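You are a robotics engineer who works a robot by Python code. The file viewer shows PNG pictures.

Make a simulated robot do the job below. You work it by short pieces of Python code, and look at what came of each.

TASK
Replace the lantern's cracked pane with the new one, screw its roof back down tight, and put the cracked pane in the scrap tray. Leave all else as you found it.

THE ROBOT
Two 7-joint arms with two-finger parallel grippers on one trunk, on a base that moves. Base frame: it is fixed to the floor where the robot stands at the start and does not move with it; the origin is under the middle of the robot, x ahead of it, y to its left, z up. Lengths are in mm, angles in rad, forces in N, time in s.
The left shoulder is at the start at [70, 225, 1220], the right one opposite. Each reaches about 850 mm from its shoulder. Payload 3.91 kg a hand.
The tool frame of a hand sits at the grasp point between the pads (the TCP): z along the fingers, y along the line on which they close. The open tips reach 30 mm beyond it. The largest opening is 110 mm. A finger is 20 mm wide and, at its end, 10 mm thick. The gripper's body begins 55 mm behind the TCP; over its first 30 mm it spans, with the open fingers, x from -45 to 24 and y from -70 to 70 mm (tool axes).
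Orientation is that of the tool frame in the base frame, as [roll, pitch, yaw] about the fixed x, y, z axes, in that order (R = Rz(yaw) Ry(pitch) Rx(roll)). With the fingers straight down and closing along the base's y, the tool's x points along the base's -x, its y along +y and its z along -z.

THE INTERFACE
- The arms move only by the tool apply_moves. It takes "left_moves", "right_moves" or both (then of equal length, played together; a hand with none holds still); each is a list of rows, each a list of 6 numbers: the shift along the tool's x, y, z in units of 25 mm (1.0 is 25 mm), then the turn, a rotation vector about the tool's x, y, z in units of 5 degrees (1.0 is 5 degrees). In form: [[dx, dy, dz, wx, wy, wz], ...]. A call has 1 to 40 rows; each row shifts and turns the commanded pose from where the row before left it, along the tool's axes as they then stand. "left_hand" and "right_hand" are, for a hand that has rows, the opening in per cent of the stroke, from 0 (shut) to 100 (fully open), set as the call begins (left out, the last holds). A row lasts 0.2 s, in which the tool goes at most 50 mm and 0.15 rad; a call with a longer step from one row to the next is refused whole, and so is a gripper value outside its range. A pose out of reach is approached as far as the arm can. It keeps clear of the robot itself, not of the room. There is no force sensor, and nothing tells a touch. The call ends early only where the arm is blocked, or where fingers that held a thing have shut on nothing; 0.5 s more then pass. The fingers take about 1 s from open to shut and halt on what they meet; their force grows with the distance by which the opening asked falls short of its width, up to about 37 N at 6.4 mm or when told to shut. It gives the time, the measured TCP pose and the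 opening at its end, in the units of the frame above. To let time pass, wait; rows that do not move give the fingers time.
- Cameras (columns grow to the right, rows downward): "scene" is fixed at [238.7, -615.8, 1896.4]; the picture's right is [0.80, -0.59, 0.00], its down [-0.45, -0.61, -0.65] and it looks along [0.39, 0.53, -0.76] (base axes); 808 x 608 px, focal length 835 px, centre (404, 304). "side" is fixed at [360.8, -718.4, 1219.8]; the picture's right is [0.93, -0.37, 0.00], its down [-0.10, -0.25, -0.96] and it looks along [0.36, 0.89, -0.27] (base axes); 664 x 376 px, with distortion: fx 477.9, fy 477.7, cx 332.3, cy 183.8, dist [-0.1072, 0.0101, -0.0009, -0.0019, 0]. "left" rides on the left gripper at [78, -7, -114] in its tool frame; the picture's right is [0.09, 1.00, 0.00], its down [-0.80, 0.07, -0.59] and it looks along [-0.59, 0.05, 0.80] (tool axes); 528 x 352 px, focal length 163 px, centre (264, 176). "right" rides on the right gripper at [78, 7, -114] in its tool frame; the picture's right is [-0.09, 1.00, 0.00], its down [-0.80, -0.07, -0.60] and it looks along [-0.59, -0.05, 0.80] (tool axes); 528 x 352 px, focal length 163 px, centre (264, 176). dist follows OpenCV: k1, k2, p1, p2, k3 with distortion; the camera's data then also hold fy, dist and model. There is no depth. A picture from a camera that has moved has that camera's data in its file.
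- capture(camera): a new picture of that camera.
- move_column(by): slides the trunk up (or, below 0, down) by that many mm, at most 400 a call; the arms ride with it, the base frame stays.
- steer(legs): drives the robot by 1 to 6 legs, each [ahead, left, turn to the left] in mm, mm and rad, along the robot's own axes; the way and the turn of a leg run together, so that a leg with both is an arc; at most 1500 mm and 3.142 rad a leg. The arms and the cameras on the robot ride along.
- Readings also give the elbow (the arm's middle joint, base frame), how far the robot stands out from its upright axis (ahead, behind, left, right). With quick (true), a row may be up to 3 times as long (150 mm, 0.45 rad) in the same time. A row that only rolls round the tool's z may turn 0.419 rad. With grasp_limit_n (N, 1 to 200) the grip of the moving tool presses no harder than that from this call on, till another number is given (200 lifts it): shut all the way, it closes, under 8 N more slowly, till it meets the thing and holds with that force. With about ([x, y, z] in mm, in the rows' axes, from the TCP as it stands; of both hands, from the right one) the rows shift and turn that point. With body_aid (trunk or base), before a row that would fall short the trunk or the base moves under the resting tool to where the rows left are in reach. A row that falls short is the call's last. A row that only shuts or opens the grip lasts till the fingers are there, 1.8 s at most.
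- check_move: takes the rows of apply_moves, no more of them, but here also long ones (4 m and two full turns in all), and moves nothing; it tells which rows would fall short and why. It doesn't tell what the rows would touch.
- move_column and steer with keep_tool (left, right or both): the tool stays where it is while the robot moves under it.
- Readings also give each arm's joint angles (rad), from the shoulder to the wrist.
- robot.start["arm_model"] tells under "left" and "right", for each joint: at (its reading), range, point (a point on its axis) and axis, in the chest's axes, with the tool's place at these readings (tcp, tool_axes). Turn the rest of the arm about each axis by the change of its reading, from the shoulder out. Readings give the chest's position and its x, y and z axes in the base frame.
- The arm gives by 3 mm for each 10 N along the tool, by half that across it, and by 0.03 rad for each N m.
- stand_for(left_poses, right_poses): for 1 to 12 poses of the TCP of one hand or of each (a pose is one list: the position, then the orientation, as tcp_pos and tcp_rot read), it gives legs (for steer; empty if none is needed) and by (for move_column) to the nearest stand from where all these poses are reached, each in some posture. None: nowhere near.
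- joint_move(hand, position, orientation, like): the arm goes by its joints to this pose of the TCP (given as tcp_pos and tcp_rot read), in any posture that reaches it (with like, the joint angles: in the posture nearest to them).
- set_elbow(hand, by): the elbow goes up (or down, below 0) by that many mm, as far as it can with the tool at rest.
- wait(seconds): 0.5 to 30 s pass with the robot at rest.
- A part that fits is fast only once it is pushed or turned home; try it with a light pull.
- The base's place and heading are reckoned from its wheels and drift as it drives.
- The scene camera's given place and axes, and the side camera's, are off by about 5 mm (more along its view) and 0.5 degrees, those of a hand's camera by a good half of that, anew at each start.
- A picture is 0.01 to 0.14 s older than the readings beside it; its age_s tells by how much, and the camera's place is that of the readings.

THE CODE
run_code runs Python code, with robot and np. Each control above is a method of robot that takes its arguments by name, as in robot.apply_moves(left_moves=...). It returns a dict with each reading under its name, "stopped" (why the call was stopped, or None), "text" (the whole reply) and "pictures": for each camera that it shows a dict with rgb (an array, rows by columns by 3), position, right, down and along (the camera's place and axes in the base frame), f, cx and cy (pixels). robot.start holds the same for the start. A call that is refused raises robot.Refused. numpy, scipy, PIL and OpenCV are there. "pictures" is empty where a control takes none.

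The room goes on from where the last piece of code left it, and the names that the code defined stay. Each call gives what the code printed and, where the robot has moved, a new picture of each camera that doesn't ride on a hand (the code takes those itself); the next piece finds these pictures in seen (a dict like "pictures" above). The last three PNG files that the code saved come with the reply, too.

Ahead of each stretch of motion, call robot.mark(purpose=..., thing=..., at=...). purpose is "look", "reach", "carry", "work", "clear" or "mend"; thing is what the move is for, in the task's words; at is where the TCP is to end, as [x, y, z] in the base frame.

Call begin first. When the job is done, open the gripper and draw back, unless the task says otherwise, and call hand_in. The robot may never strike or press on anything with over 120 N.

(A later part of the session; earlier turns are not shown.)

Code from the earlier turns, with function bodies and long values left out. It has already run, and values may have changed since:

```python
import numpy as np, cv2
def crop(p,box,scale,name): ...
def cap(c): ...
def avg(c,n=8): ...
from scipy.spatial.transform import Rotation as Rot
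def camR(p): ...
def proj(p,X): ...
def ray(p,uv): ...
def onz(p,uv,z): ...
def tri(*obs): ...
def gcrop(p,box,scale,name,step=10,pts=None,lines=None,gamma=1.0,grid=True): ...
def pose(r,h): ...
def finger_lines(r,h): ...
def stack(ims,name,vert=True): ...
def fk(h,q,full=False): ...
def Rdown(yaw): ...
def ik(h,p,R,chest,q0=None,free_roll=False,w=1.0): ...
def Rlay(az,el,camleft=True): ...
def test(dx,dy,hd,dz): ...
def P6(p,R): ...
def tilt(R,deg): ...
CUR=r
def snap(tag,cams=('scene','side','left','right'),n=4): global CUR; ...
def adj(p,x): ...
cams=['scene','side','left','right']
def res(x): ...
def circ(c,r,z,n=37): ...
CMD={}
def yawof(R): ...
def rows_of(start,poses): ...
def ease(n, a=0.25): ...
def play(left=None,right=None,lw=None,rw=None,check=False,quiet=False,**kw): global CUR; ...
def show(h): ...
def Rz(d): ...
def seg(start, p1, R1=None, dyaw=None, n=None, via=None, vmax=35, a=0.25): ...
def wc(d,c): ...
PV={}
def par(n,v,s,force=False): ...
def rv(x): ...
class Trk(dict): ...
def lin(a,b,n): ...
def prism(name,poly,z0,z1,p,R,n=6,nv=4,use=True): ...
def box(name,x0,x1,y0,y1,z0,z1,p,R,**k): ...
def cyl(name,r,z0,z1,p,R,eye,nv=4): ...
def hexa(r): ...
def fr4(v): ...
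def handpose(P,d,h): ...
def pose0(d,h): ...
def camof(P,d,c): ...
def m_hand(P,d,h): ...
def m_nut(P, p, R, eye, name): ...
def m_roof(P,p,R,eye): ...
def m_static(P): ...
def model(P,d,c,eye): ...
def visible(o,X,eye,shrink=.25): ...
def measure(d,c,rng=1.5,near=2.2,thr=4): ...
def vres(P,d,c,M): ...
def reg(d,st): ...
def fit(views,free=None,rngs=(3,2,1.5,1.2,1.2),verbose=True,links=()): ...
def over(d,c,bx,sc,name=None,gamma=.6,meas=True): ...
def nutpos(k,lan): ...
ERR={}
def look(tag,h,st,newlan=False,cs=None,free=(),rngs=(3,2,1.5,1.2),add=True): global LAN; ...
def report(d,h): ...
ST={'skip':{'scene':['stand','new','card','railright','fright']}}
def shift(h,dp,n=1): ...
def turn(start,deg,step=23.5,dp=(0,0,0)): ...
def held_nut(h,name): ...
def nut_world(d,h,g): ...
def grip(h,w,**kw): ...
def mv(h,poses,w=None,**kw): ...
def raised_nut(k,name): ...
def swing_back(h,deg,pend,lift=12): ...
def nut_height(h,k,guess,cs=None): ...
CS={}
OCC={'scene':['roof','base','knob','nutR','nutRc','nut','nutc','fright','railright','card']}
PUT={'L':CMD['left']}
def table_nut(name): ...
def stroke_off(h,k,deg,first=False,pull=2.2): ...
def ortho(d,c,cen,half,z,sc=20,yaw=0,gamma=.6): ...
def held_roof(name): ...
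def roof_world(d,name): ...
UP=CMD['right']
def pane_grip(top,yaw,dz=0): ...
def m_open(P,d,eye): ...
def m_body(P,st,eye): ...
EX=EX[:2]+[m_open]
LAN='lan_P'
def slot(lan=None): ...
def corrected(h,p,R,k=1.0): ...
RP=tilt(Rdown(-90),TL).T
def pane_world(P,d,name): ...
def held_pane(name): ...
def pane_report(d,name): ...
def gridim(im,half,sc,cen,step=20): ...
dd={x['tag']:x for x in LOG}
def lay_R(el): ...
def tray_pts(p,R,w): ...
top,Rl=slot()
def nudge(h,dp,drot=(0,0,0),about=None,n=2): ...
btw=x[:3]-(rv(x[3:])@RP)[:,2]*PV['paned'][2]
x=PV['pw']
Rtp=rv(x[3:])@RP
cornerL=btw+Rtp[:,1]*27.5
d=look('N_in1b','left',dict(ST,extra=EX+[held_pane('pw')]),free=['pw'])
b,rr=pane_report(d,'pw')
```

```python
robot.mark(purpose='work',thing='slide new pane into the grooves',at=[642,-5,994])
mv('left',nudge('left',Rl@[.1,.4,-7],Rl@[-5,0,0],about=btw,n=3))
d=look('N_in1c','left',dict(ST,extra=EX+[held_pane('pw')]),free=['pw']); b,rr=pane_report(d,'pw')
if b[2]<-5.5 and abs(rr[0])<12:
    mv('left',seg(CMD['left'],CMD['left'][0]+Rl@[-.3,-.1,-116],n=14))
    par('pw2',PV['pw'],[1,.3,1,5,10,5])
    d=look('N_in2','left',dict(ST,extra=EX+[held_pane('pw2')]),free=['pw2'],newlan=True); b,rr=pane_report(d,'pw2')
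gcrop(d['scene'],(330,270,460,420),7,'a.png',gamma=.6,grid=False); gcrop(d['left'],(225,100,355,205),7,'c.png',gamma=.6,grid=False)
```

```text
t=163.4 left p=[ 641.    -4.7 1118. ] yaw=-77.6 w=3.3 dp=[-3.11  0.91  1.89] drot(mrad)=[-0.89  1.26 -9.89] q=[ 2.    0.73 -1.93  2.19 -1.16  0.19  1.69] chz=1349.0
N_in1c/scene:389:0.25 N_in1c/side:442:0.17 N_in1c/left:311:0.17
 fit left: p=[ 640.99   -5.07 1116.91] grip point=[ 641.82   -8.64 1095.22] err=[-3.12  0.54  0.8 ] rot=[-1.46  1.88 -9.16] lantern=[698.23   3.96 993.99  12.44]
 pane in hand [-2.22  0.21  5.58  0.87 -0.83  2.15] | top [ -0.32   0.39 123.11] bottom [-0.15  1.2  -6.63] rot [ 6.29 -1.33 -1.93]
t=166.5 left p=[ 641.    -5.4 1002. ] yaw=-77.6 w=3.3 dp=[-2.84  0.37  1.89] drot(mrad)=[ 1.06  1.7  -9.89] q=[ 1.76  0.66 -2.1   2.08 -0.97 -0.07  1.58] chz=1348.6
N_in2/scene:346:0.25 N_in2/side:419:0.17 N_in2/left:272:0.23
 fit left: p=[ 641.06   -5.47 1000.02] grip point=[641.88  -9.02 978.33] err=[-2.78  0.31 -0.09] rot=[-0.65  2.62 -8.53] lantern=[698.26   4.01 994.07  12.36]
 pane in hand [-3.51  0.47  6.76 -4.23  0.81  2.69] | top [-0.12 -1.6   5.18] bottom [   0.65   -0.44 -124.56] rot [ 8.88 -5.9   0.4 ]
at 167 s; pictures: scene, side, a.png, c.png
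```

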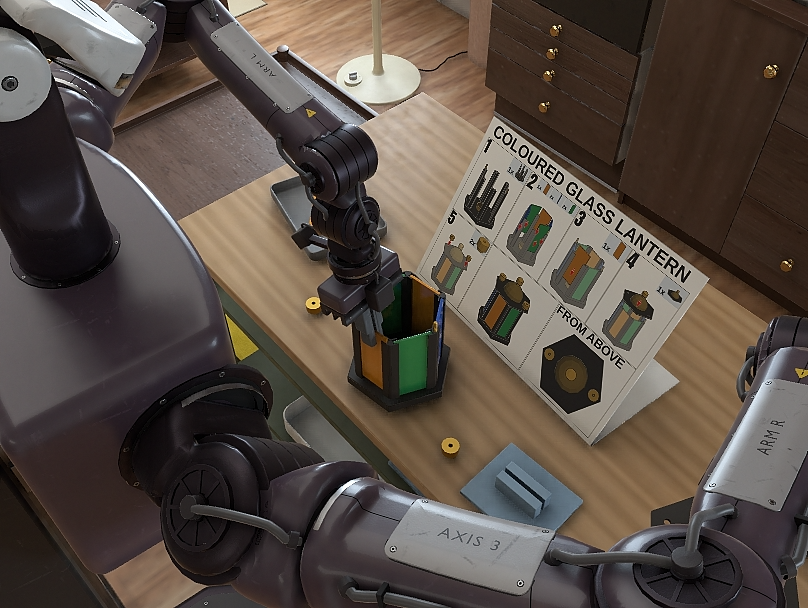

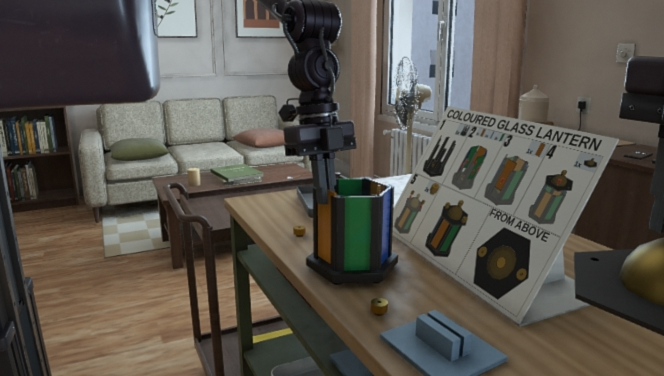

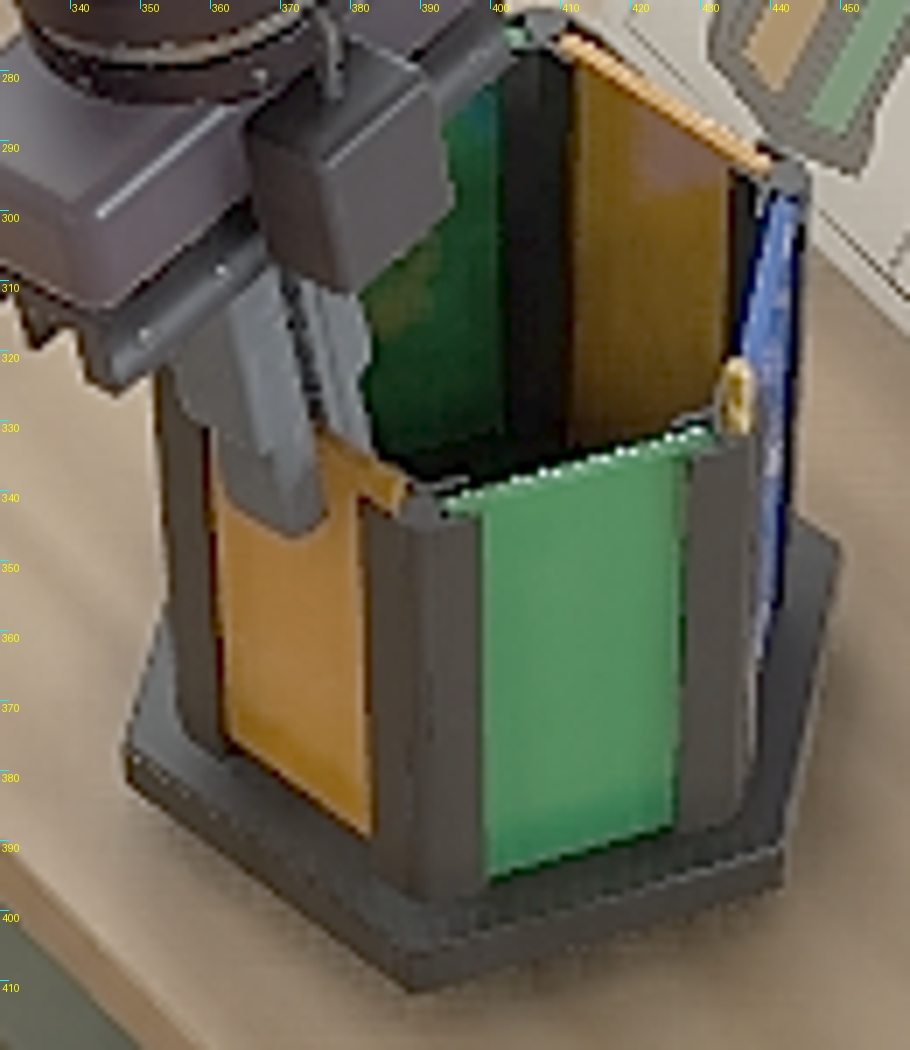

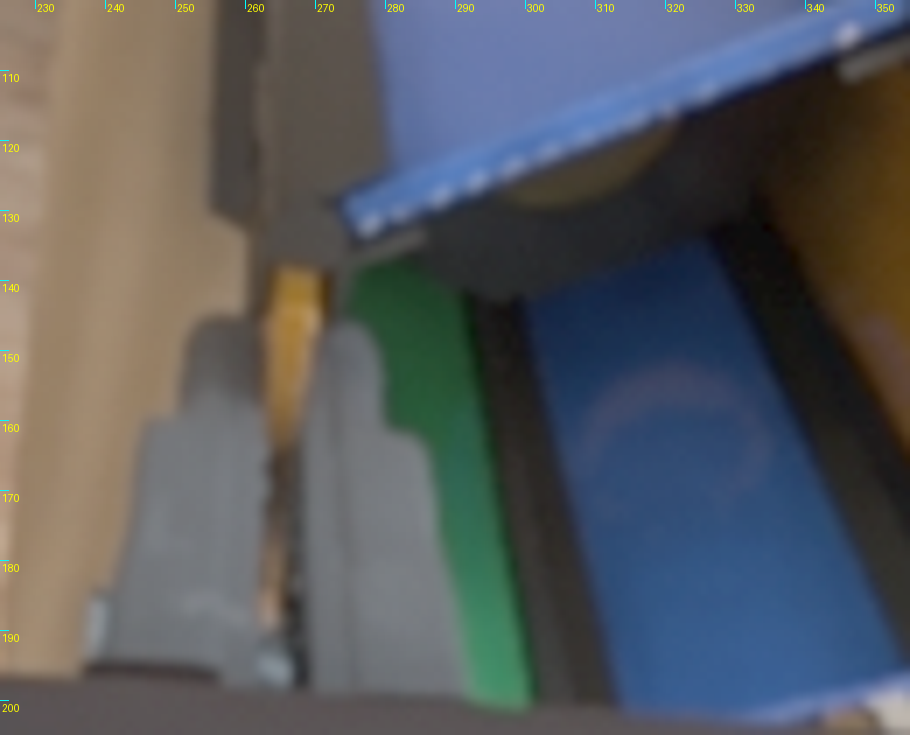

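```python
mv('left',nudge('left',Rl@[0,.3,-7.6],n=3))
d=look('N_home','left',dict(ST,extra=EX+[held_pane('pw')]),add=False); b,rr=pane_report(d,'pw')
robot.mark(purpose='clear',thing='new pane',at=[642,-5,1050])
mv('left',shift('left',[0,0,.8]),w=22)
if CUR['left_width']<18: grip('left',22)
ST['pane0']=1; par('pn0',[0,0],1,force=True)
d=look('N_rel','left',dict(ST,extra=EX),free=['pn0'],add=False); print(PV['pn0'])
stack([gcrop(x['left'],(240,110,310,205),8,None,gamma=.6) for x in(dd['P_at'],d)],'c.png',vert=False)
stack([gcrop(x['scene'],(345,310,410,410),8,None,gamma=.6) for x in(dd['P_at'],d)],'a.png',vert=False)
```

```text
t=167.4 left p=[641.9  -6.1 996.5] yaw=-77.6 w=3.3 dp=[-1.88 -0.62  3.99] drot(mrad)=[-2.41 -1.1  -9.56] q=[ 1.75  0.65 -2.11  2.07 -0.96 -0.09  1.57] chz=1348.8
N_home/scene:336:0.25 N_home/side:417:0.17 N_home/left:237:0.27
 fit left: p=[641.12  -5.69 994.47] grip point=[641.98  -9.22 972.77] err=[-2.66 -0.21  1.96] rot=[  0.85   0.09 -11.16] lantern=[698.26   4.01 994.07  12.36]
 pane in hand [-2.22  0.21  5.58  0.87 -0.83  2.15] | top [-0.37 -0.37  0.58] bottom [   0.1     0.69 -129.16] rot [ 8.15 -3.58 -2.55]
t=168.1 left p=[641.2  -4.6 994.4] yaw=-77.6 w=22.2 dp=[-2.58  0.88  1.09] drot(mrad)=[-0.46 -0.66 -9.56] q=[ 1.74  0.65 -2.11  2.07 -0.95 -0.09  1.57] chz=1348.6
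N_rel/scene:349:0.25 N_rel/side:411:0.17 N_rel/left:302:0.33
 fit left: p=[640.88  -5.57 992.23] grip point=[641.72  -9.14 970.54] err=[-2.9  -0.09 -1.08] rot=[ -1.59   1.24 -10.06] lantern=[698.26   4.01 994.07  12.36]
[0.16 0.26]
at 168 s; pictures: scene, side, c.png, a.png
```

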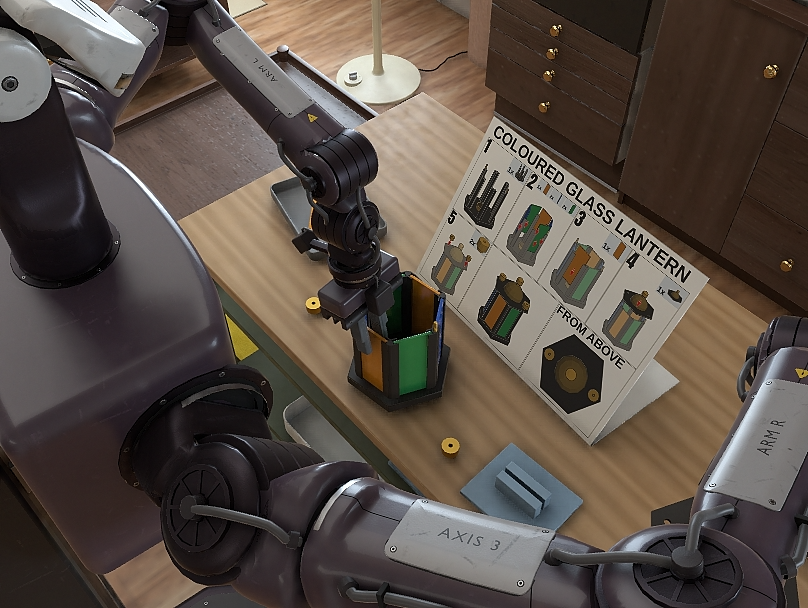

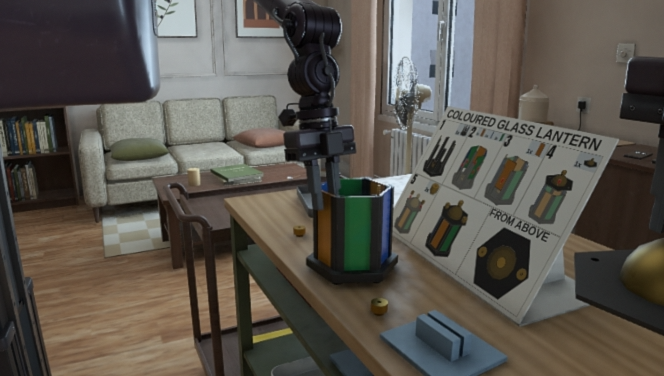

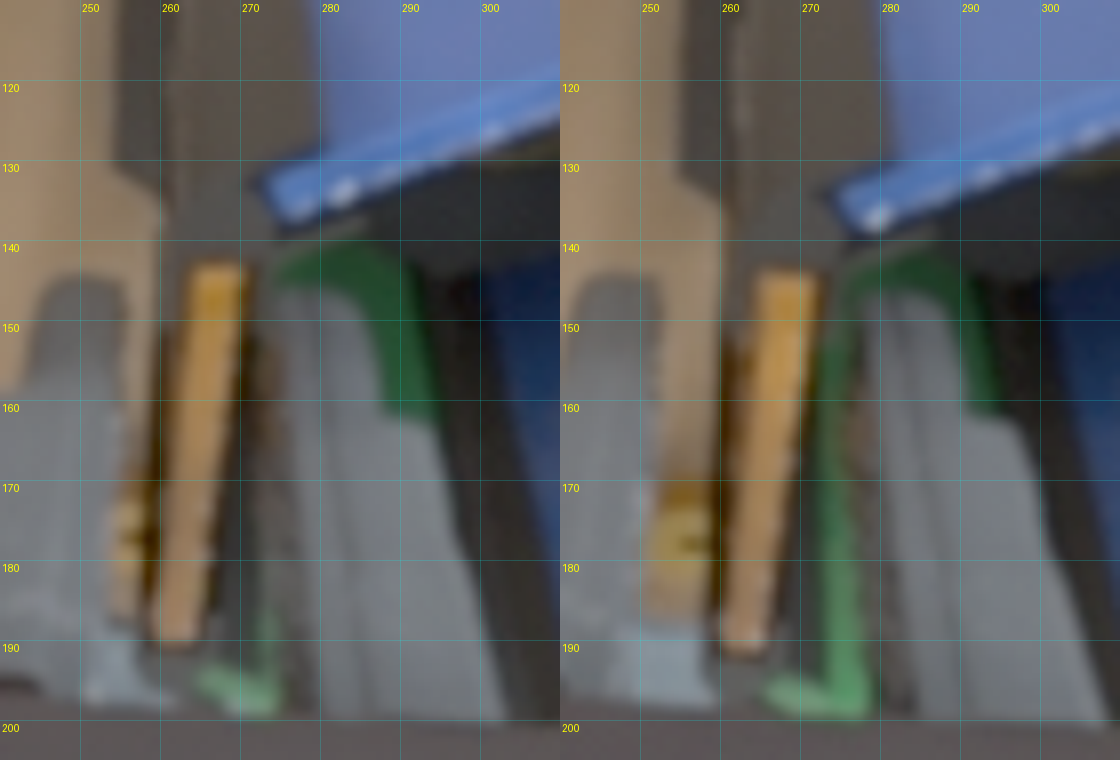

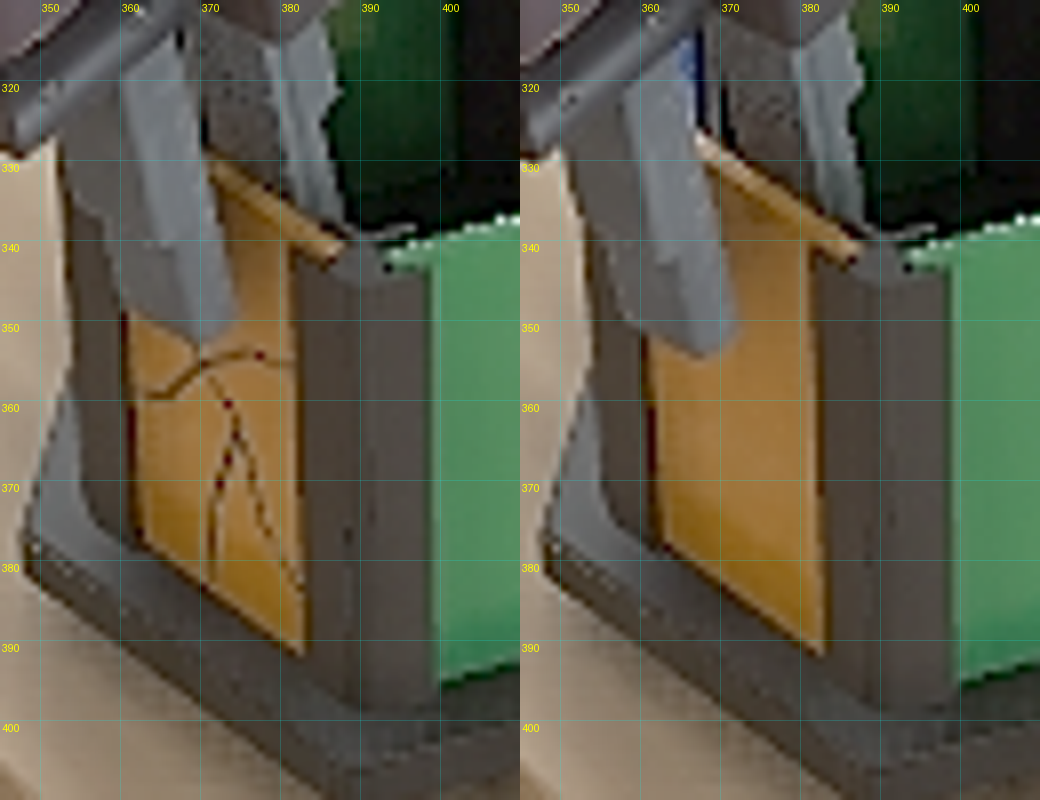

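```python
from scipy.interpolate import splprep, splev
def spline(start,wps,R1=None,dyaw=0,vmax=30,a=.25,rot=(0.15,0.85),n=None):
    # B-spline with the waypoints as control points
    from scipy.interpolate import BSpline
    p0,R0=start; R1=R0 if R1 is None else R1; C=np.array([p0]+list(wps),float); k=2; m=len(C)
    t=np.r_[[0]*k,np.linspace(0,1,m-k+1),[1]*k]; B=BSpline(t,C,k)(np.linspace(0,1,400))
    sl=np.r_[0,np.cumsum(np.linalg.norm(np.diff(B,axis=0),axis=1))]
    rv_=Rot.from_matrix(R0.T@Rz(-dyaw)@R1).as_rotvec()
    n=n or int(np.ceil(max(sl[-1]/vmax/(1-a),(abs(np.radians(dyaw))+np.linalg.norm(rv_))/.135/.8/(rot[1]-rot[0]))))
    i0=int(round(rot[0]*n)); i1=int(round(rot[1]*n)); fr=np.r_[np.zeros(i0),ease(i1-i0,.2),np.ones(n-i1)]
    return [(np.array([np.interp(f*sl[-1],sl,B[:,j]) for j in range(3)]),Rz(dyaw*g)@R0@Rot.from_rotvec(rv_*g).as_matrix()) for f,g in zip(ease(n,a),fr)]
def hand_pts(w,nut=False):
    P_=[[x,s*y,z] for s in(1,-1) for x in(-10,10) for y,z in((w/2,30),(w/2+11,30),(w/2+15,1),(w/2+16,-28))]
    P_+=[[x,y,z] for x in(-24,24) for y in(-56,0,56) for z in(-55,-80,-105)]+[[-46,y,z] for y in(-15,15) for z in(-60,-100)]+[[x,y,z] for x in(70,105) for y in(-25,25) for z in(-100,-140)]
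    P_+=[[50*np.cos(a),50*np.sin(a),z] for a in np.arange(12)*np.pi/6 for z in(-150,-190)]
    if nut: P_+=[[8*np.cos(a),8*np.sin(a),39] for a in np.arange(6)*np.pi/3]
    return np.array(P_,float)
def clearance(A,w,roof=True,nut=False):
    out=[]; c=PV[LAN]; ns=np.radians(c[3]+60*np.arange(6)); N=np.c_[np.cos(ns),np.sin(ns)]
    for p,R in A:
        X=p+hand_pts(w,nut)@R.T-[c[0],c[1],0]; hx=(X[:,:2]@N.T).max(1); r=np.hypot(X[:,0],X[:,1])
        dd_=np.maximum(hx-(75 if roof else 63),X[:,2]-994)
        for k in 'LR': dd_=np.minimum(dd_,np.maximum(np.linalg.norm(X[:,:2]-(nutpos(k,LAN)[:2]-c[:2]),axis=1)-4,X[:,2]-1007))
        if roof: dd_=np.minimum(dd_,np.minimum(np.hypot(r,X[:,2]-994)-40,np.maximum(r-13,X[:,2]-1063)))
        out.append(dd_.min())
    return np.round(out)
p0=CMD['left'][0]; e=PUT['L'][0]+[0,0,32]
A=spline(CMD['left'],[p0+[0,0,40],p0+[0,0,80],[657,185,1075],e+[0,0,110],e],PUT['L'][1],vmax=28,rot=(.2,.7))
print(len(A),clearance(A,38,False))
B=spline(CMD['right'],[[720,-200,1125],UP[0]+[0,0,35],UP[0]],UP[1],n=len(A),a=.3)
print(np.array([np.r_[a[0],b[0]] for a,b in zip(A,B)]).round()[::2])
r=play(left=A,right=B,check=True)
```

```text
20 [-29. -21.  -7.  12.  35.  31.  34.  36.  38.  51.  67.  81.  76.  62.  60.  60.  60.  60.  60.  60.]
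[[ 644.   -5.  996.  745. -517. 1115.]
 [ 644.   -5. 1018.  743. -491. 1116.]
 [ 644.   -2. 1060.  739. -440. 1117.]
 [ 648.   51. 1073.  733. -366. 1120.]
 [ 651.  105. 1074.  727. -289. 1121.]
 [ 655.  159. 1068.  720. -212. 1123.]
 [ 657.  185. 1028.  713. -136. 1124.]
 [ 657.  185.  973.  706.  -62. 1122.]
 [ 657.  185.  930.  701.  -13. 1110.]
 [ 657.  185.  908.  699.    3. 1091.]]
every row is in reach
at 168 s; pictures: scene, side
```

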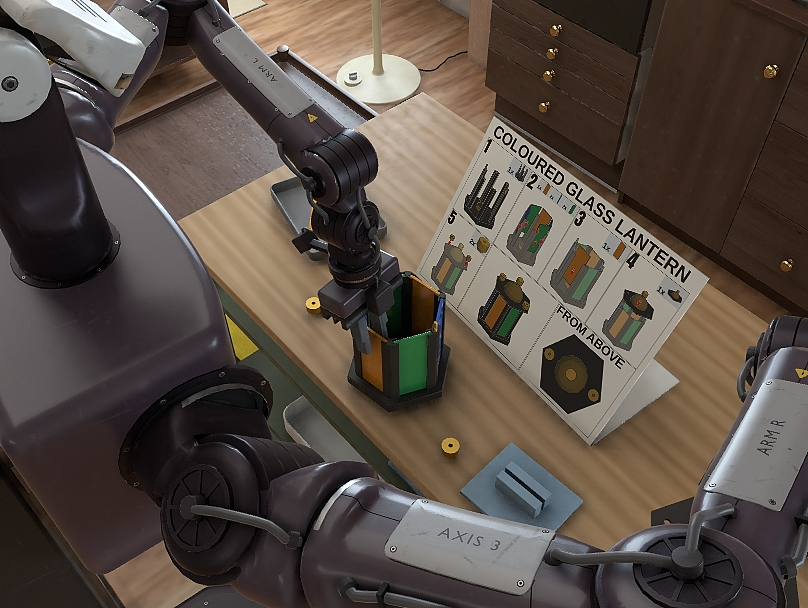

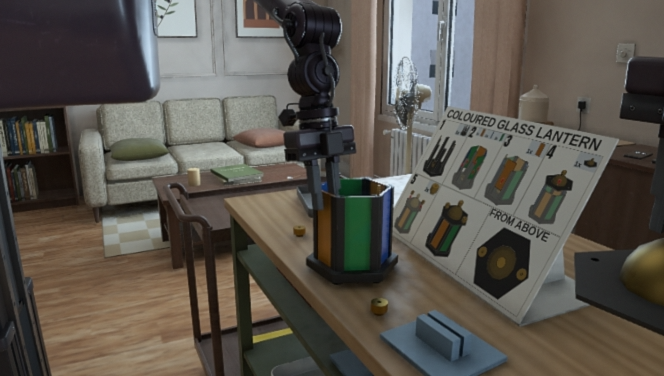

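```python
robot.mark(purpose='carry',thing="lantern's roof",at=[698,4,1068])
play(left=A,right=B,lw=38)
ST['skip']={'scene':OCC['scene']+['post','stud']+[f'pane{i}' for i in range(6)]}; ST['hands']=('left','right')
par('rf1',PV['rf0'],[1,1,1,20,20,20])
def roof_report(d,name):
    pr,Rr=roof_world(d,name); pl,Rl=fr4(PV[d['st']['lan']]); D_=PV['dims'][0]
    hs=[Rl.T@(pr+Rr@[0,s*D_,0]-pl-Rl@[0,s*D_,0]) for s in(1,-1)]; rr=Rl.T@Rot.from_matrix(Rr@Rl.T).as_rotvec()*1e3
    print(' roof in hand',PV[name],'| centre',Rl.T@(pr-pl),'holes',hs[0],hs[1],'rot',rr); return Rl.T@(pr-pl),rr
d=look('K_back','right',dict(ST,extra=EX+[held_roof('rf1')]),cs=cams,free=['rf1']); c,rr=roof_report(d,'rf1'); report(d,'left')
d0=dd['K_up']; d0['st'].update(open=1,extra=EX+[held_roof('rf0')],lan='lan_P')
fit([(d0,'side'),(d0,'right')],free=['h_K_up_right','rf0'],rngs=(1.5,1.2)); roof_report(d0,'rf0')
stack([gcrop(x['side'],(295,145,410,205),9,None,gamma=.6) for x in(d0,d)],'b.png')
stack([gcrop(x['right'],(165,100,350,155),6,None,gamma=.6) for x in(d0,d)],'c.png')
```

```text
t=173.3 left p=[657.1 184.2 906.5] yaw=-32.5 w=38.2 dp=[-0.4 -0.8  1.5] drot(mrad)=[ 1.88 -0.   -8.09] q=[ 1.54  1.   -2.15  1.83 -0.98 -0.17  1.8 ] chz=1348.5
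t=173.3 right p=[ 697.8    2.3 1089.7] yaw=-168.0 w=25.0 dp=[-1.3  -0.91  1.7 ] drot(mrad)=[ 0.68  0.22 -6.42] q=[ 1.9  -0.15 -1.95  1.39 -1.19  0.4  -0.23] chz=1348.5
K_back/scene:124:0.25 K_back/side:468:0.17 K_back/left:171:0.27 K_back/right:252:0.11
 fit right: p=[ 698.3     2.73 1089.05] grip point=[ 698.36    2.8  1067.05] err=[-0.8  -0.48  1.05] rot=[-1.72 -2.92 -4.54] lantern=[698.26   4.01 994.07  12.36]
 roof in hand [-0.2  -0.05 74.45  1.87 -4.38 -4.06] | centre [-0.16 -1.02 20.53] holes [-0.18 -1.02 20.82] [-0.14 -1.02 20.24] rot [4.44 0.8  0.3 ]
 fit left: p=[656.7  185.76 904.99] grip point=[656.61 185.8  882.99] err=[-0.8   0.76 -0.01] rot=[ 1.97  4.18 -7.01] lantern=[698.26   4.01 994.07  12.36]
K_up/side:597:0.17 K_up/right:281:0.11
 roof in hand [-0.22 -0.04 74.5   0.16 -4.42 -4.44] | centre [-0.11  0.06 20.68] holes [-0.1   0.06 20.64] [-0.13  0.06 20.72] rot [-0.58  0.36 -0.25]
at 173 s; pictures: scene, side, b.png, c.png
```

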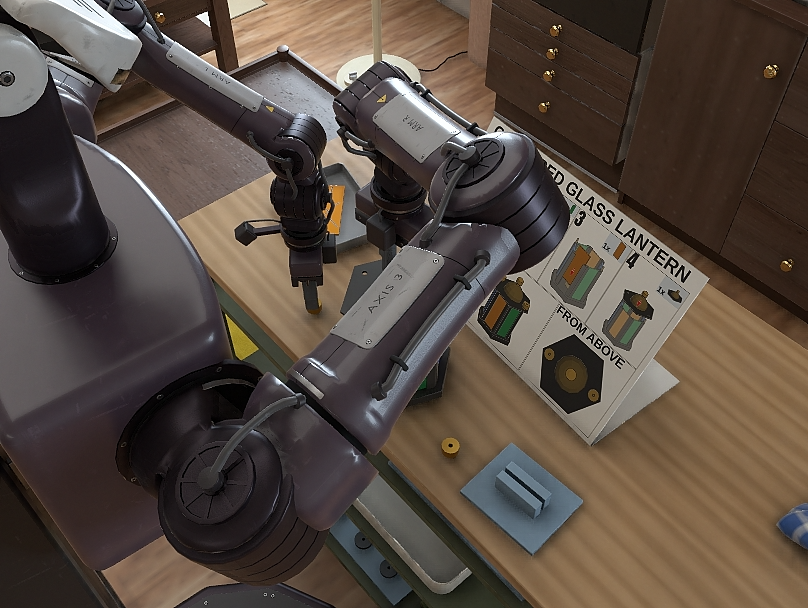

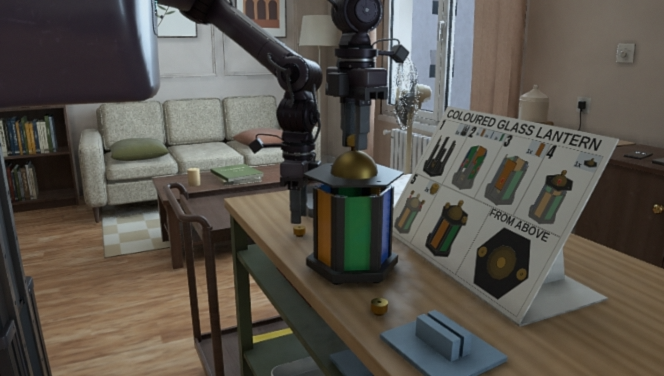

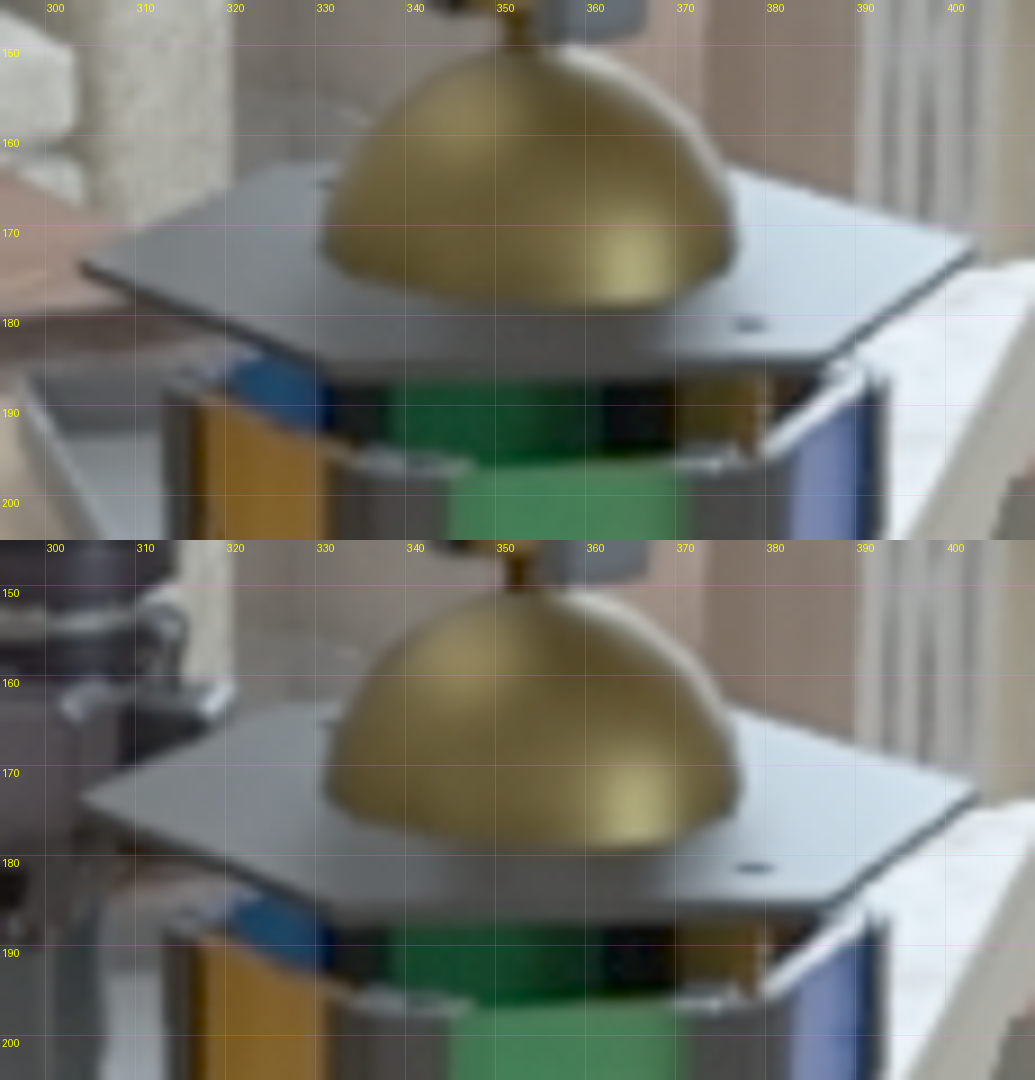

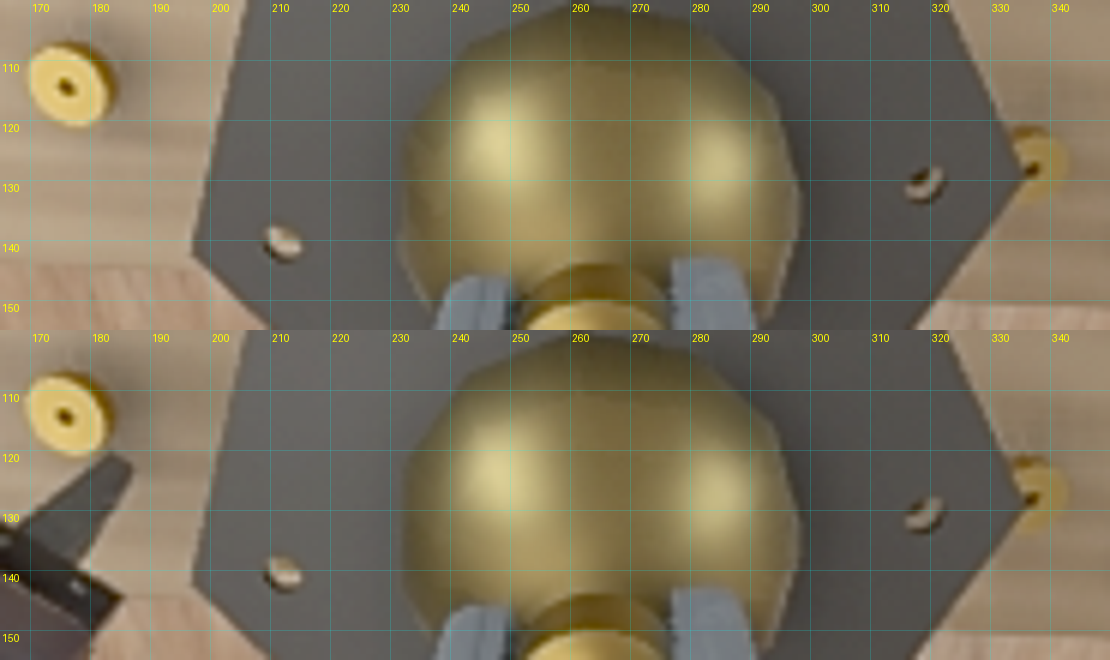

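```python
Rl=fr4(PV[LAN])[1]
pl_=np.array([657.25,185.85,874.2])-ERR['left'][0]
play(right=nudge('right',Rl@[.1,.95,-3.8],Rl@[-3,0,0],about=PV['rf1'][:3],n=3),left=seg(CMD['left'],pl_,rv([-1,-3,0])@CMD['left'][1],n=4))
d=look('K_back2','right',dict(ST,extra=EX+[held_roof('rf1')]),cs=cams,free=['tL']); c,rr=roof_report(d,'rf1'); report(d,'left'); print(PV['tL'])
if np.hypot(*c[:2])<.7 and abs(rr[2])<8:
    mv('right',nudge('right',Rl@[-c[0]*.6,-c[1]*.6,-4.5],Rl@[0,0,-rr[2]*.5],n=3))
    d=look('K_back3','right',dict(ST,extra=EX+[held_roof('rf1')]),cs=CS['right']); c,rr=roof_report(d,'rf1')
stack([gcrop(d['side'],(295,145,410,205),9,None,gamma=.6),gcrop(d['right'],(165,100,350,155),6,None,gamma=.6)],'b.png')
```

```text
t=174.6 left p=[656.2 185.8 875.3] yaw=-32.4 w=38.2 dp=[-1.85  0.71  1.09] drot(mrad)=[-3.53 -1.23 -7.1 ] q=[ 1.46  0.96 -2.16  1.76 -0.9  -0.18  1.77] chz=1348.5
t=174.6 right p=[ 697.8    4.  1086.3] yaw=-168.0 w=25.0 dp=[-1.15 -0.38  2.1 ] drot(mrad)=[ 3.61  0.85 -6.42] q=[ 1.9  -0.16 -1.96  1.38 -1.19  0.39 -0.23] chz=1348.5
K_back2/scene:103:0.15 K_back2/side:442:0.17 K_back2/left:159:0.23 K_back2/right:257:0.11
 fit right: p=[ 698.33    4.16 1085.53] grip point=[ 698.38    4.22 1063.53] err=[-0.62 -0.22  1.33] rot=[ 0.73 -1.67 -4.91] lantern=[698.26   4.01 994.07  12.36]
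 roof in hand [-0.2  -0.05 74.45  1.87 -4.38 -4.06] | centre [ 0.11  0.34 17.02] holes [ 0.12  0.34 17.29] [ 0.11  0.35 16.74] rot [ 4.11  1.5  -0.07]
 fit left: p=[656.75 185.89 873.54] grip point=[656.84 185.8  851.54] err=[-1.3   0.8  -0.67] rot=[-3.14 -0.82 -8.51] lantern=[698.26   4.01 994.07  12.36]
[657.17 185.73 856.78]
t=175.4 right p=[ 698.6    4.6 1083.2] yaw=-168.0 w=25.0 dp=[-0.32  0.44  3.5 ] drot(mrad)=[ 3.61  0.85 -6.45] q=[ 1.89 -0.16 -1.96  1.38 -1.18  0.39 -0.23] chz=1348.5
K_back3/side:449:0.17 K_back3/right:257:0.11
 fit right: p=[ 698.24    4.41 1082.08] grip point=[ 698.31    4.46 1060.08] err=[-0.68  0.25  2.38] rot=[ 0.15 -2.22 -4.07] lantern=[698.26   4.01 994.07  12.36]
 roof in hand [-0.2  -0.05 74.45  1.87 -4.38 -4.06] | centre [ 0.12  0.56 13.57] holes [ 0.06  0.56 13.79] [ 0.17  0.56 13.34] rot [3.42 1.09 0.81]
at 175 s; pictures: scene, side, b.png
```

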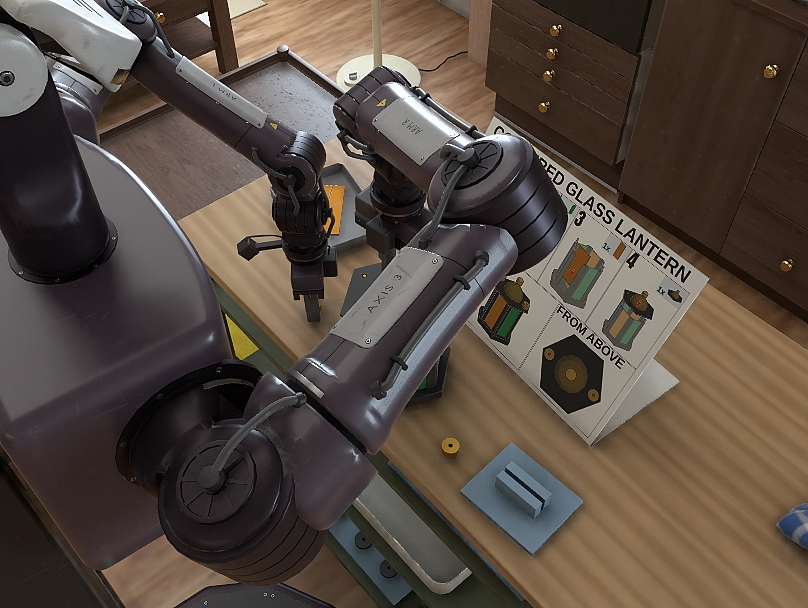

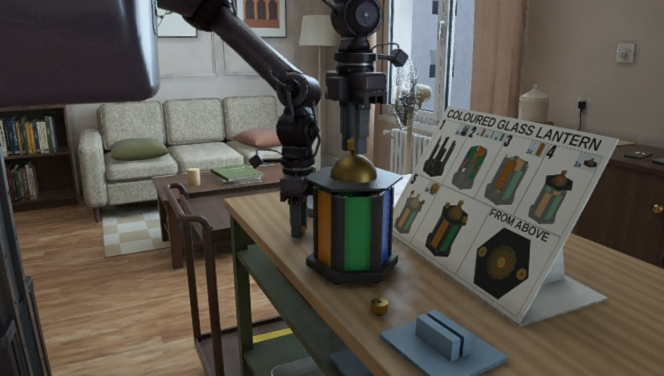

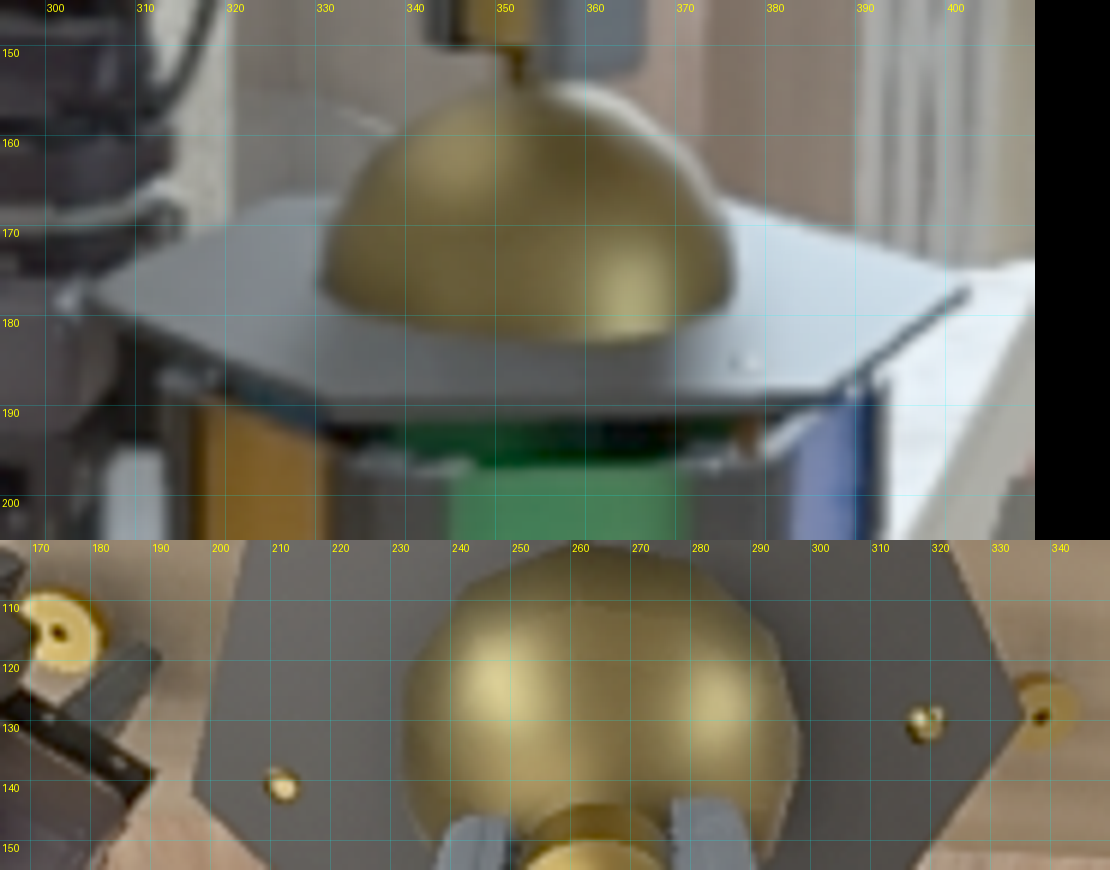

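```python
mv('right',nudge('right',Rl@[0,-.8,-1.5],n=2))
d=look('K_back4','right',dict(ST,extra=EX+[held_roof('rf1')]),cs=CS['right'],free=['rf1']); c,rr=roof_report(d,'rf1')
```

```text
t=176.0 right p=[ 699.6    4.4 1080.8] yaw=-168.0 w=25.0 dp=[0.51 1.02 2.6 ] drot(mrad)=[ 3.61  0.85 -6.45] q=[ 1.89 -0.16 -1.96  1.38 -1.18  0.38 -0.23] chz=1348.5
K_back4/side:444:0.17 K_back4/right:324:0.19
 fit right: p=[ 698.53    4.21 1079.78] grip point=[ 698.57    4.25 1057.78] err=[-0.56  0.83  1.58] rot=[-0.29 -1.17 -4.32] lantern=[698.26   4.01 994.07  12.36]
 roof in hand [ 0.06 -0.08 74.3   1.55 -3.36 -5.34] | centre [ 0.53  0.32 11.41] holes [ 0.41  0.32 11.61] [ 0.65  0.32 11.22] rot [2.9  1.2  1.83]
at 176 s; pictures: scene, side
```

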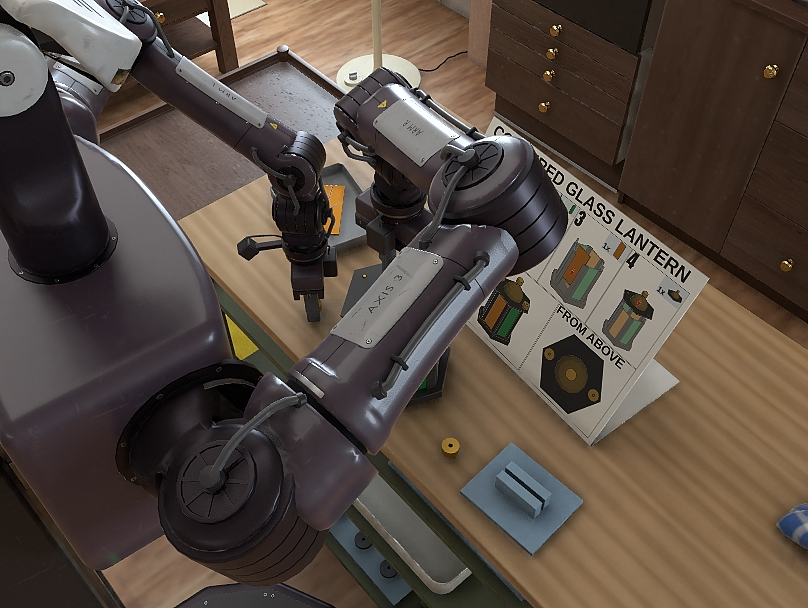

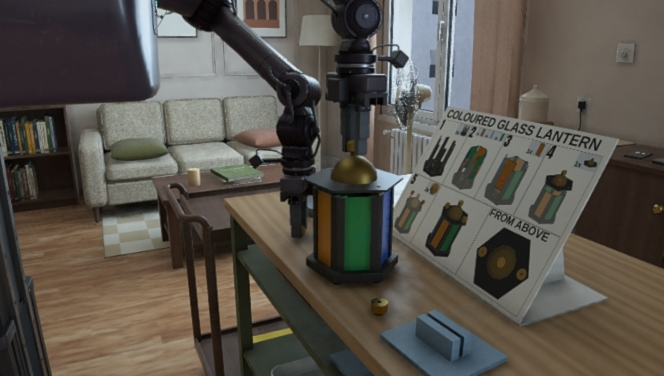

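```python
play(right=nudge('right',Rl@[-.3,-.1,-12.6],n=5),left=shift('left',[.3,-.1,.6]),lw=0)
par('gLb',[0,0,17.8],[1.5,1.5,.5])
d=look('K_seat','right',dict(ST,extra=[table_nut('tR'),m_open,held_roof('rf1'),held_nut('left','gLb')]),cs=cams,free=['rf1','gLb']); c,rr=roof_report(d,'rf1'); report(d,'left'); print(PV['gLb'],nut_world(d,'left','gLb'))
stack([gcrop(x['side'],(295,155,410,210),9,None,gamma=.6) for x in(dd['K_gr'],d)],'b.png')
```

```text
t=177.2 left p=[657.4 185.5 876.9] yaw=-32.4 w=24.3 dp=[-0.95  0.51  2.09] drot(mrad)=[-5.23 -0.17 -7.11] q=[ 1.46  0.96 -2.16  1.76 -0.9  -0.18  1.76] chz=1348.5
t=177.2 right p=[ 698.     4.3 1069.3] yaw=-168.0 w=25.0 dp=[-0.82  1.08  3.7 ] drot(mrad)=[ 1.1  -1.73 -6.46] q=[ 1.87 -0.17 -1.98  1.38 -1.17  0.37 -0.23] chz=1348.5
K_seat/scene:105:0.15 K_seat/side:454:0.17 K_seat/left:123:0.23 K_seat/right:297:0.19
 fit right: p=[ 698.14    3.94 1068.3 ] grip point=[ 698.18    3.91 1046.3 ] err=[-0.69  0.72  2.7 ] rot=[-3.29 -1.29 -3.62] lantern=[698.26   4.01 994.07  12.36]
 roof in hand [-0.11 -0.04 74.33  0.81 -4.35 -5.44] | centre [-0.12 -0.12 -0.1 ] holes [-0.3  -0.12 -0.15] [ 0.05 -0.12 -0.05] rot [-0.79  2.73  2.62]
 fit left: p=[657.01 186.12 874.37] grip point=[657.07 185.98 852.37] err=[-1.34  1.13 -0.43] rot=[-5.27  0.1  -7.47] lantern=[698.26   4.01 994.07  12.36]
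[ 0.01 -0.62 17.71] [656.71 185.49 856.67]
at 177 s; pictures: scene, side, b.png
```

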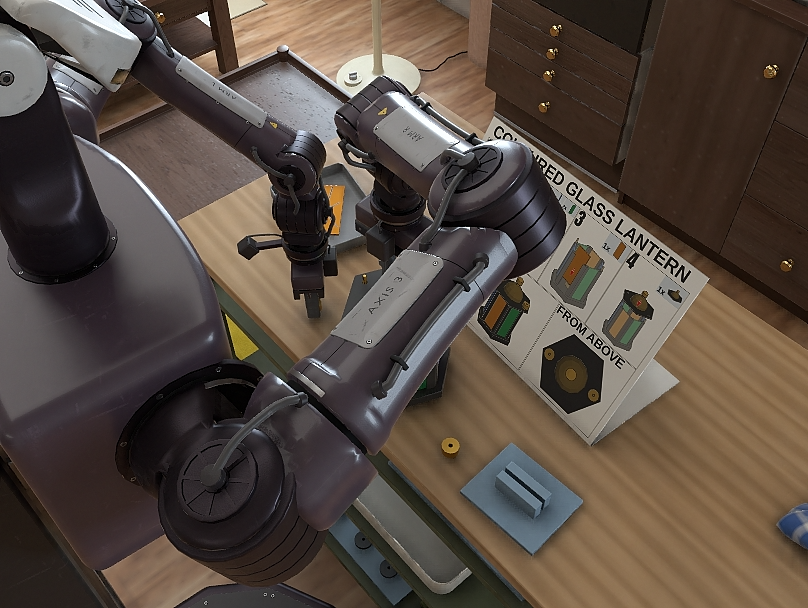

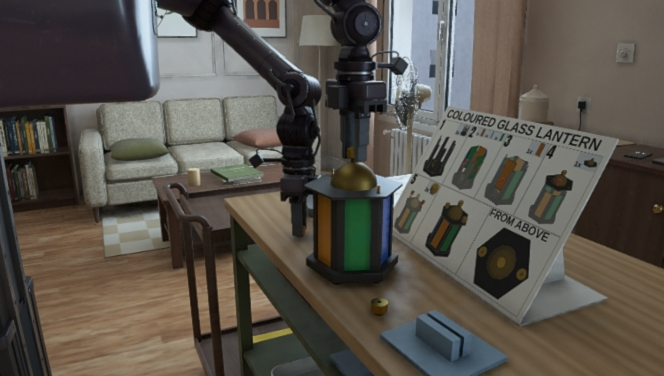

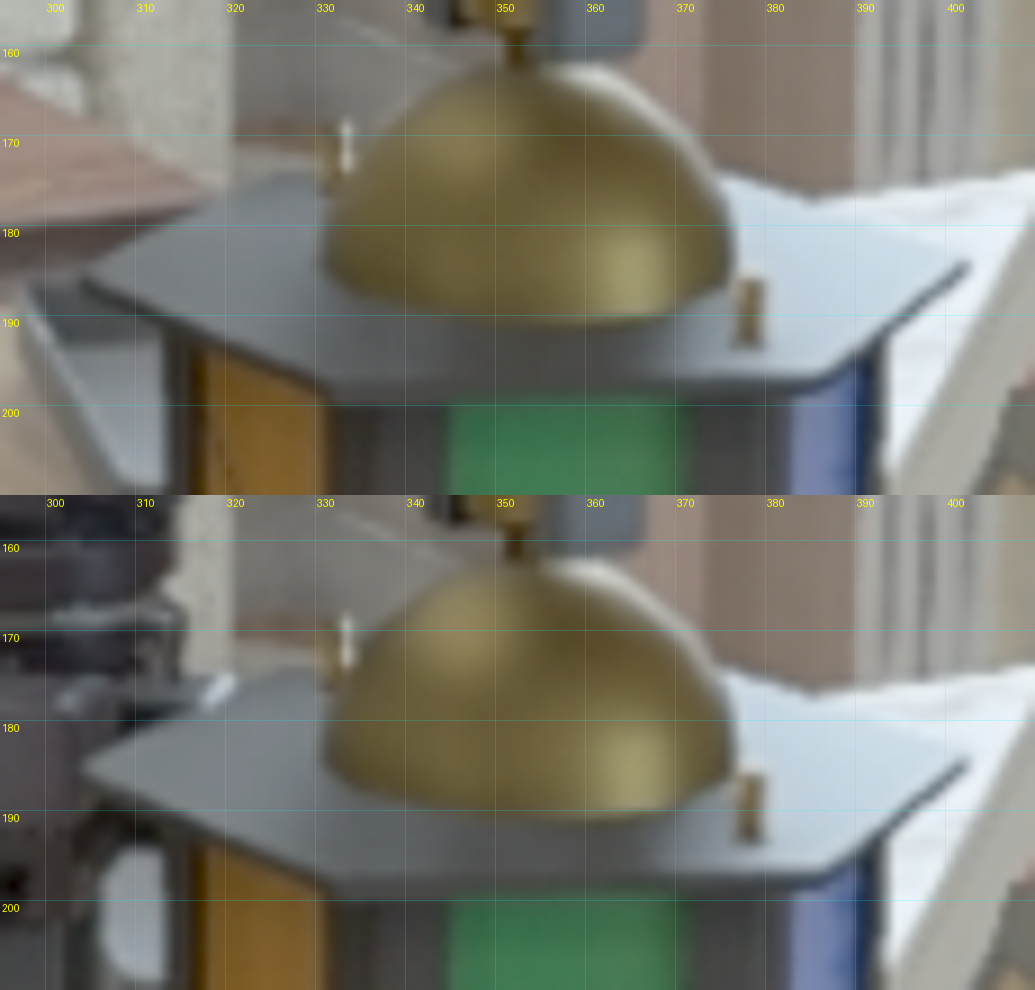

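```python
ch=np.array(CUR['chest position'])+[5.6,.85,-3.2]
J=fk('left',CUR['left_joint angles'],True)[2]+ch; print(J[3:], np.linalg.norm(J[3:,:2]-nutpos('R',LAN)[:2],axis=1))
robot.mark(purpose='clear',thing="lantern's roof",at=[698,4,1110])
mv('right',shift('right',[0,0,1.2]),w=38)
if CUR['right_width']<35: grip('right',38)
ST['roof']=1; ST['open']=0
def m_studs(P,d,eye):
    p,R=fr4(P[d['st']['lan']]); return [cyl('stud',3,0,12,p+R@[0,sg*P['dims'][0],0],R,eye,nv=3) for sg in(1,-1)]
p0=CMD['right'][0]; e=PUT['R'][0]+[-.5,-.7,32]
A=spline(CMD['right'],[p0+[0,0,25],p0+[0,0,60],[672,-158,1115],e+[0,0,100],e],PUT['R'][1],dyaw=134.6,vmax=28,rot=(.08,.88))
print(len(A),clearance(A,38)); r=play(right=A,check=True)
```

```text
[[ 509.54  363.23 1315.57]
 [ 667.04  200.44 1141.43]
 [ 658.8   190.23 1067.53]
 [ 659.56  190.02 1012.54]] [470.03 265.11 256.65 256.29]
t=178.0 right p=[ 697.7    4.4 1068.8] yaw=-167.9 w=38.0 dp=[-1.12  1.18  2.  ] drot(mrad)=[ 0.68  0.22 -4.46] q=[ 1.86 -0.17 -1.98  1.37 -1.17  0.37 -0.23] chz=1348.4
28 [ 8.  8.  8.  8.  8. 22. 28. 29. 29. 45. 66. 79. 73. 71. 63. 65. 61. 58. 55. 42. 34. 27. 27. 28. 28. 28. 28. 28.]
every row is in reach
at 178 s; pictures: scene, side
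```

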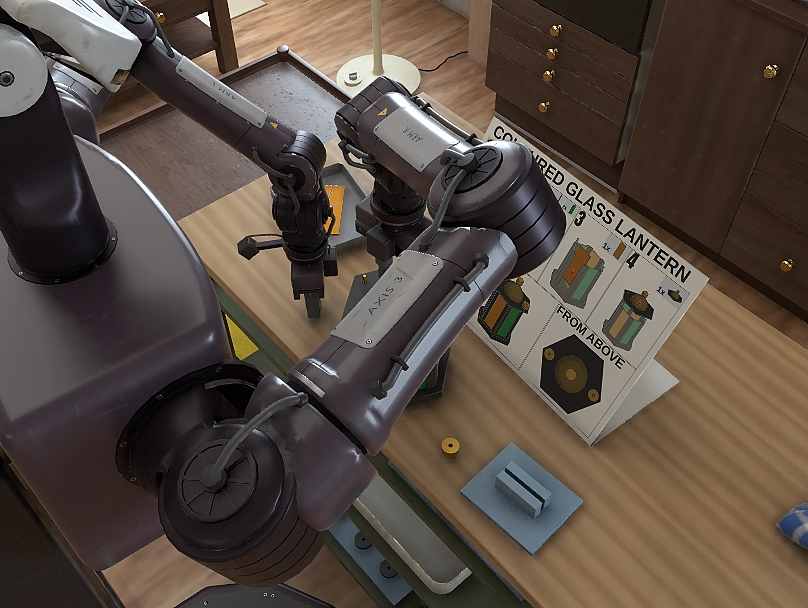

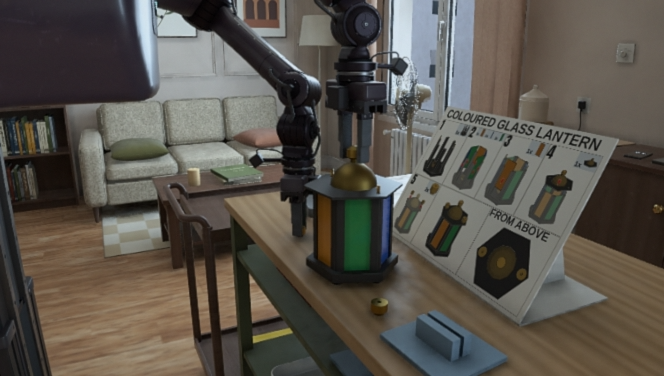

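```python
robot.mark(purpose='reach',thing='right roof nut',at=[669,-158,874])
e=PUT['R'][0]+[-.3,-.9,.2]
A=spline(CMD['right'],[p0+[0,0,25],p0+[0,0,60],[672,-158,1115],e+[0,0,132],e],PUT['R'][1],dyaw=134.6,vmax=28,rot=(.06,.8))
print(len(A),clearance(A,38).min())
mv('right',A)
EXR=[m_studs,held_nut('left','gLb')]
ST['skip']=OCC
d=look('R2_at','right',dict(ST,extra=EXR+[table_nut('tR')]),cs=CS['right'],free=['tR']); print(PV['tR'])
p,R=handpose(PV,d,'right'); e=PV['tR']-(p+R[:,2]*17.8); print(e,R.T@e)
```

```text
30 8.0
t=184.5 right p=[ 669.3 -157.8  876.4] yaw=-33.6 w=38.0 dp=[-2.4  1.1  1.6] drot(mrad)=[ -1.9    3.64 -10.63] q=[ 1.62  0.12 -2.39  1.61 -0.76  0.02 -2.66] chz=1349.8
R2_at/side:239:0.23 R2_at/right:145:0.21
 fit right: p=[ 669.05 -159.79  875.25] grip point=[ 668.95 -159.82  853.25] err=[-2.65 -0.89  0.45] rot=[ -1.52   4.35 -13.68] lantern=[698.26   4.01 994.07  12.36]
[ 669.49 -158.15  857.  ]
[ 0.52  1.66 -0.45] [0.49 1.67 0.45]
at 185 s; pictures: scene, side
```

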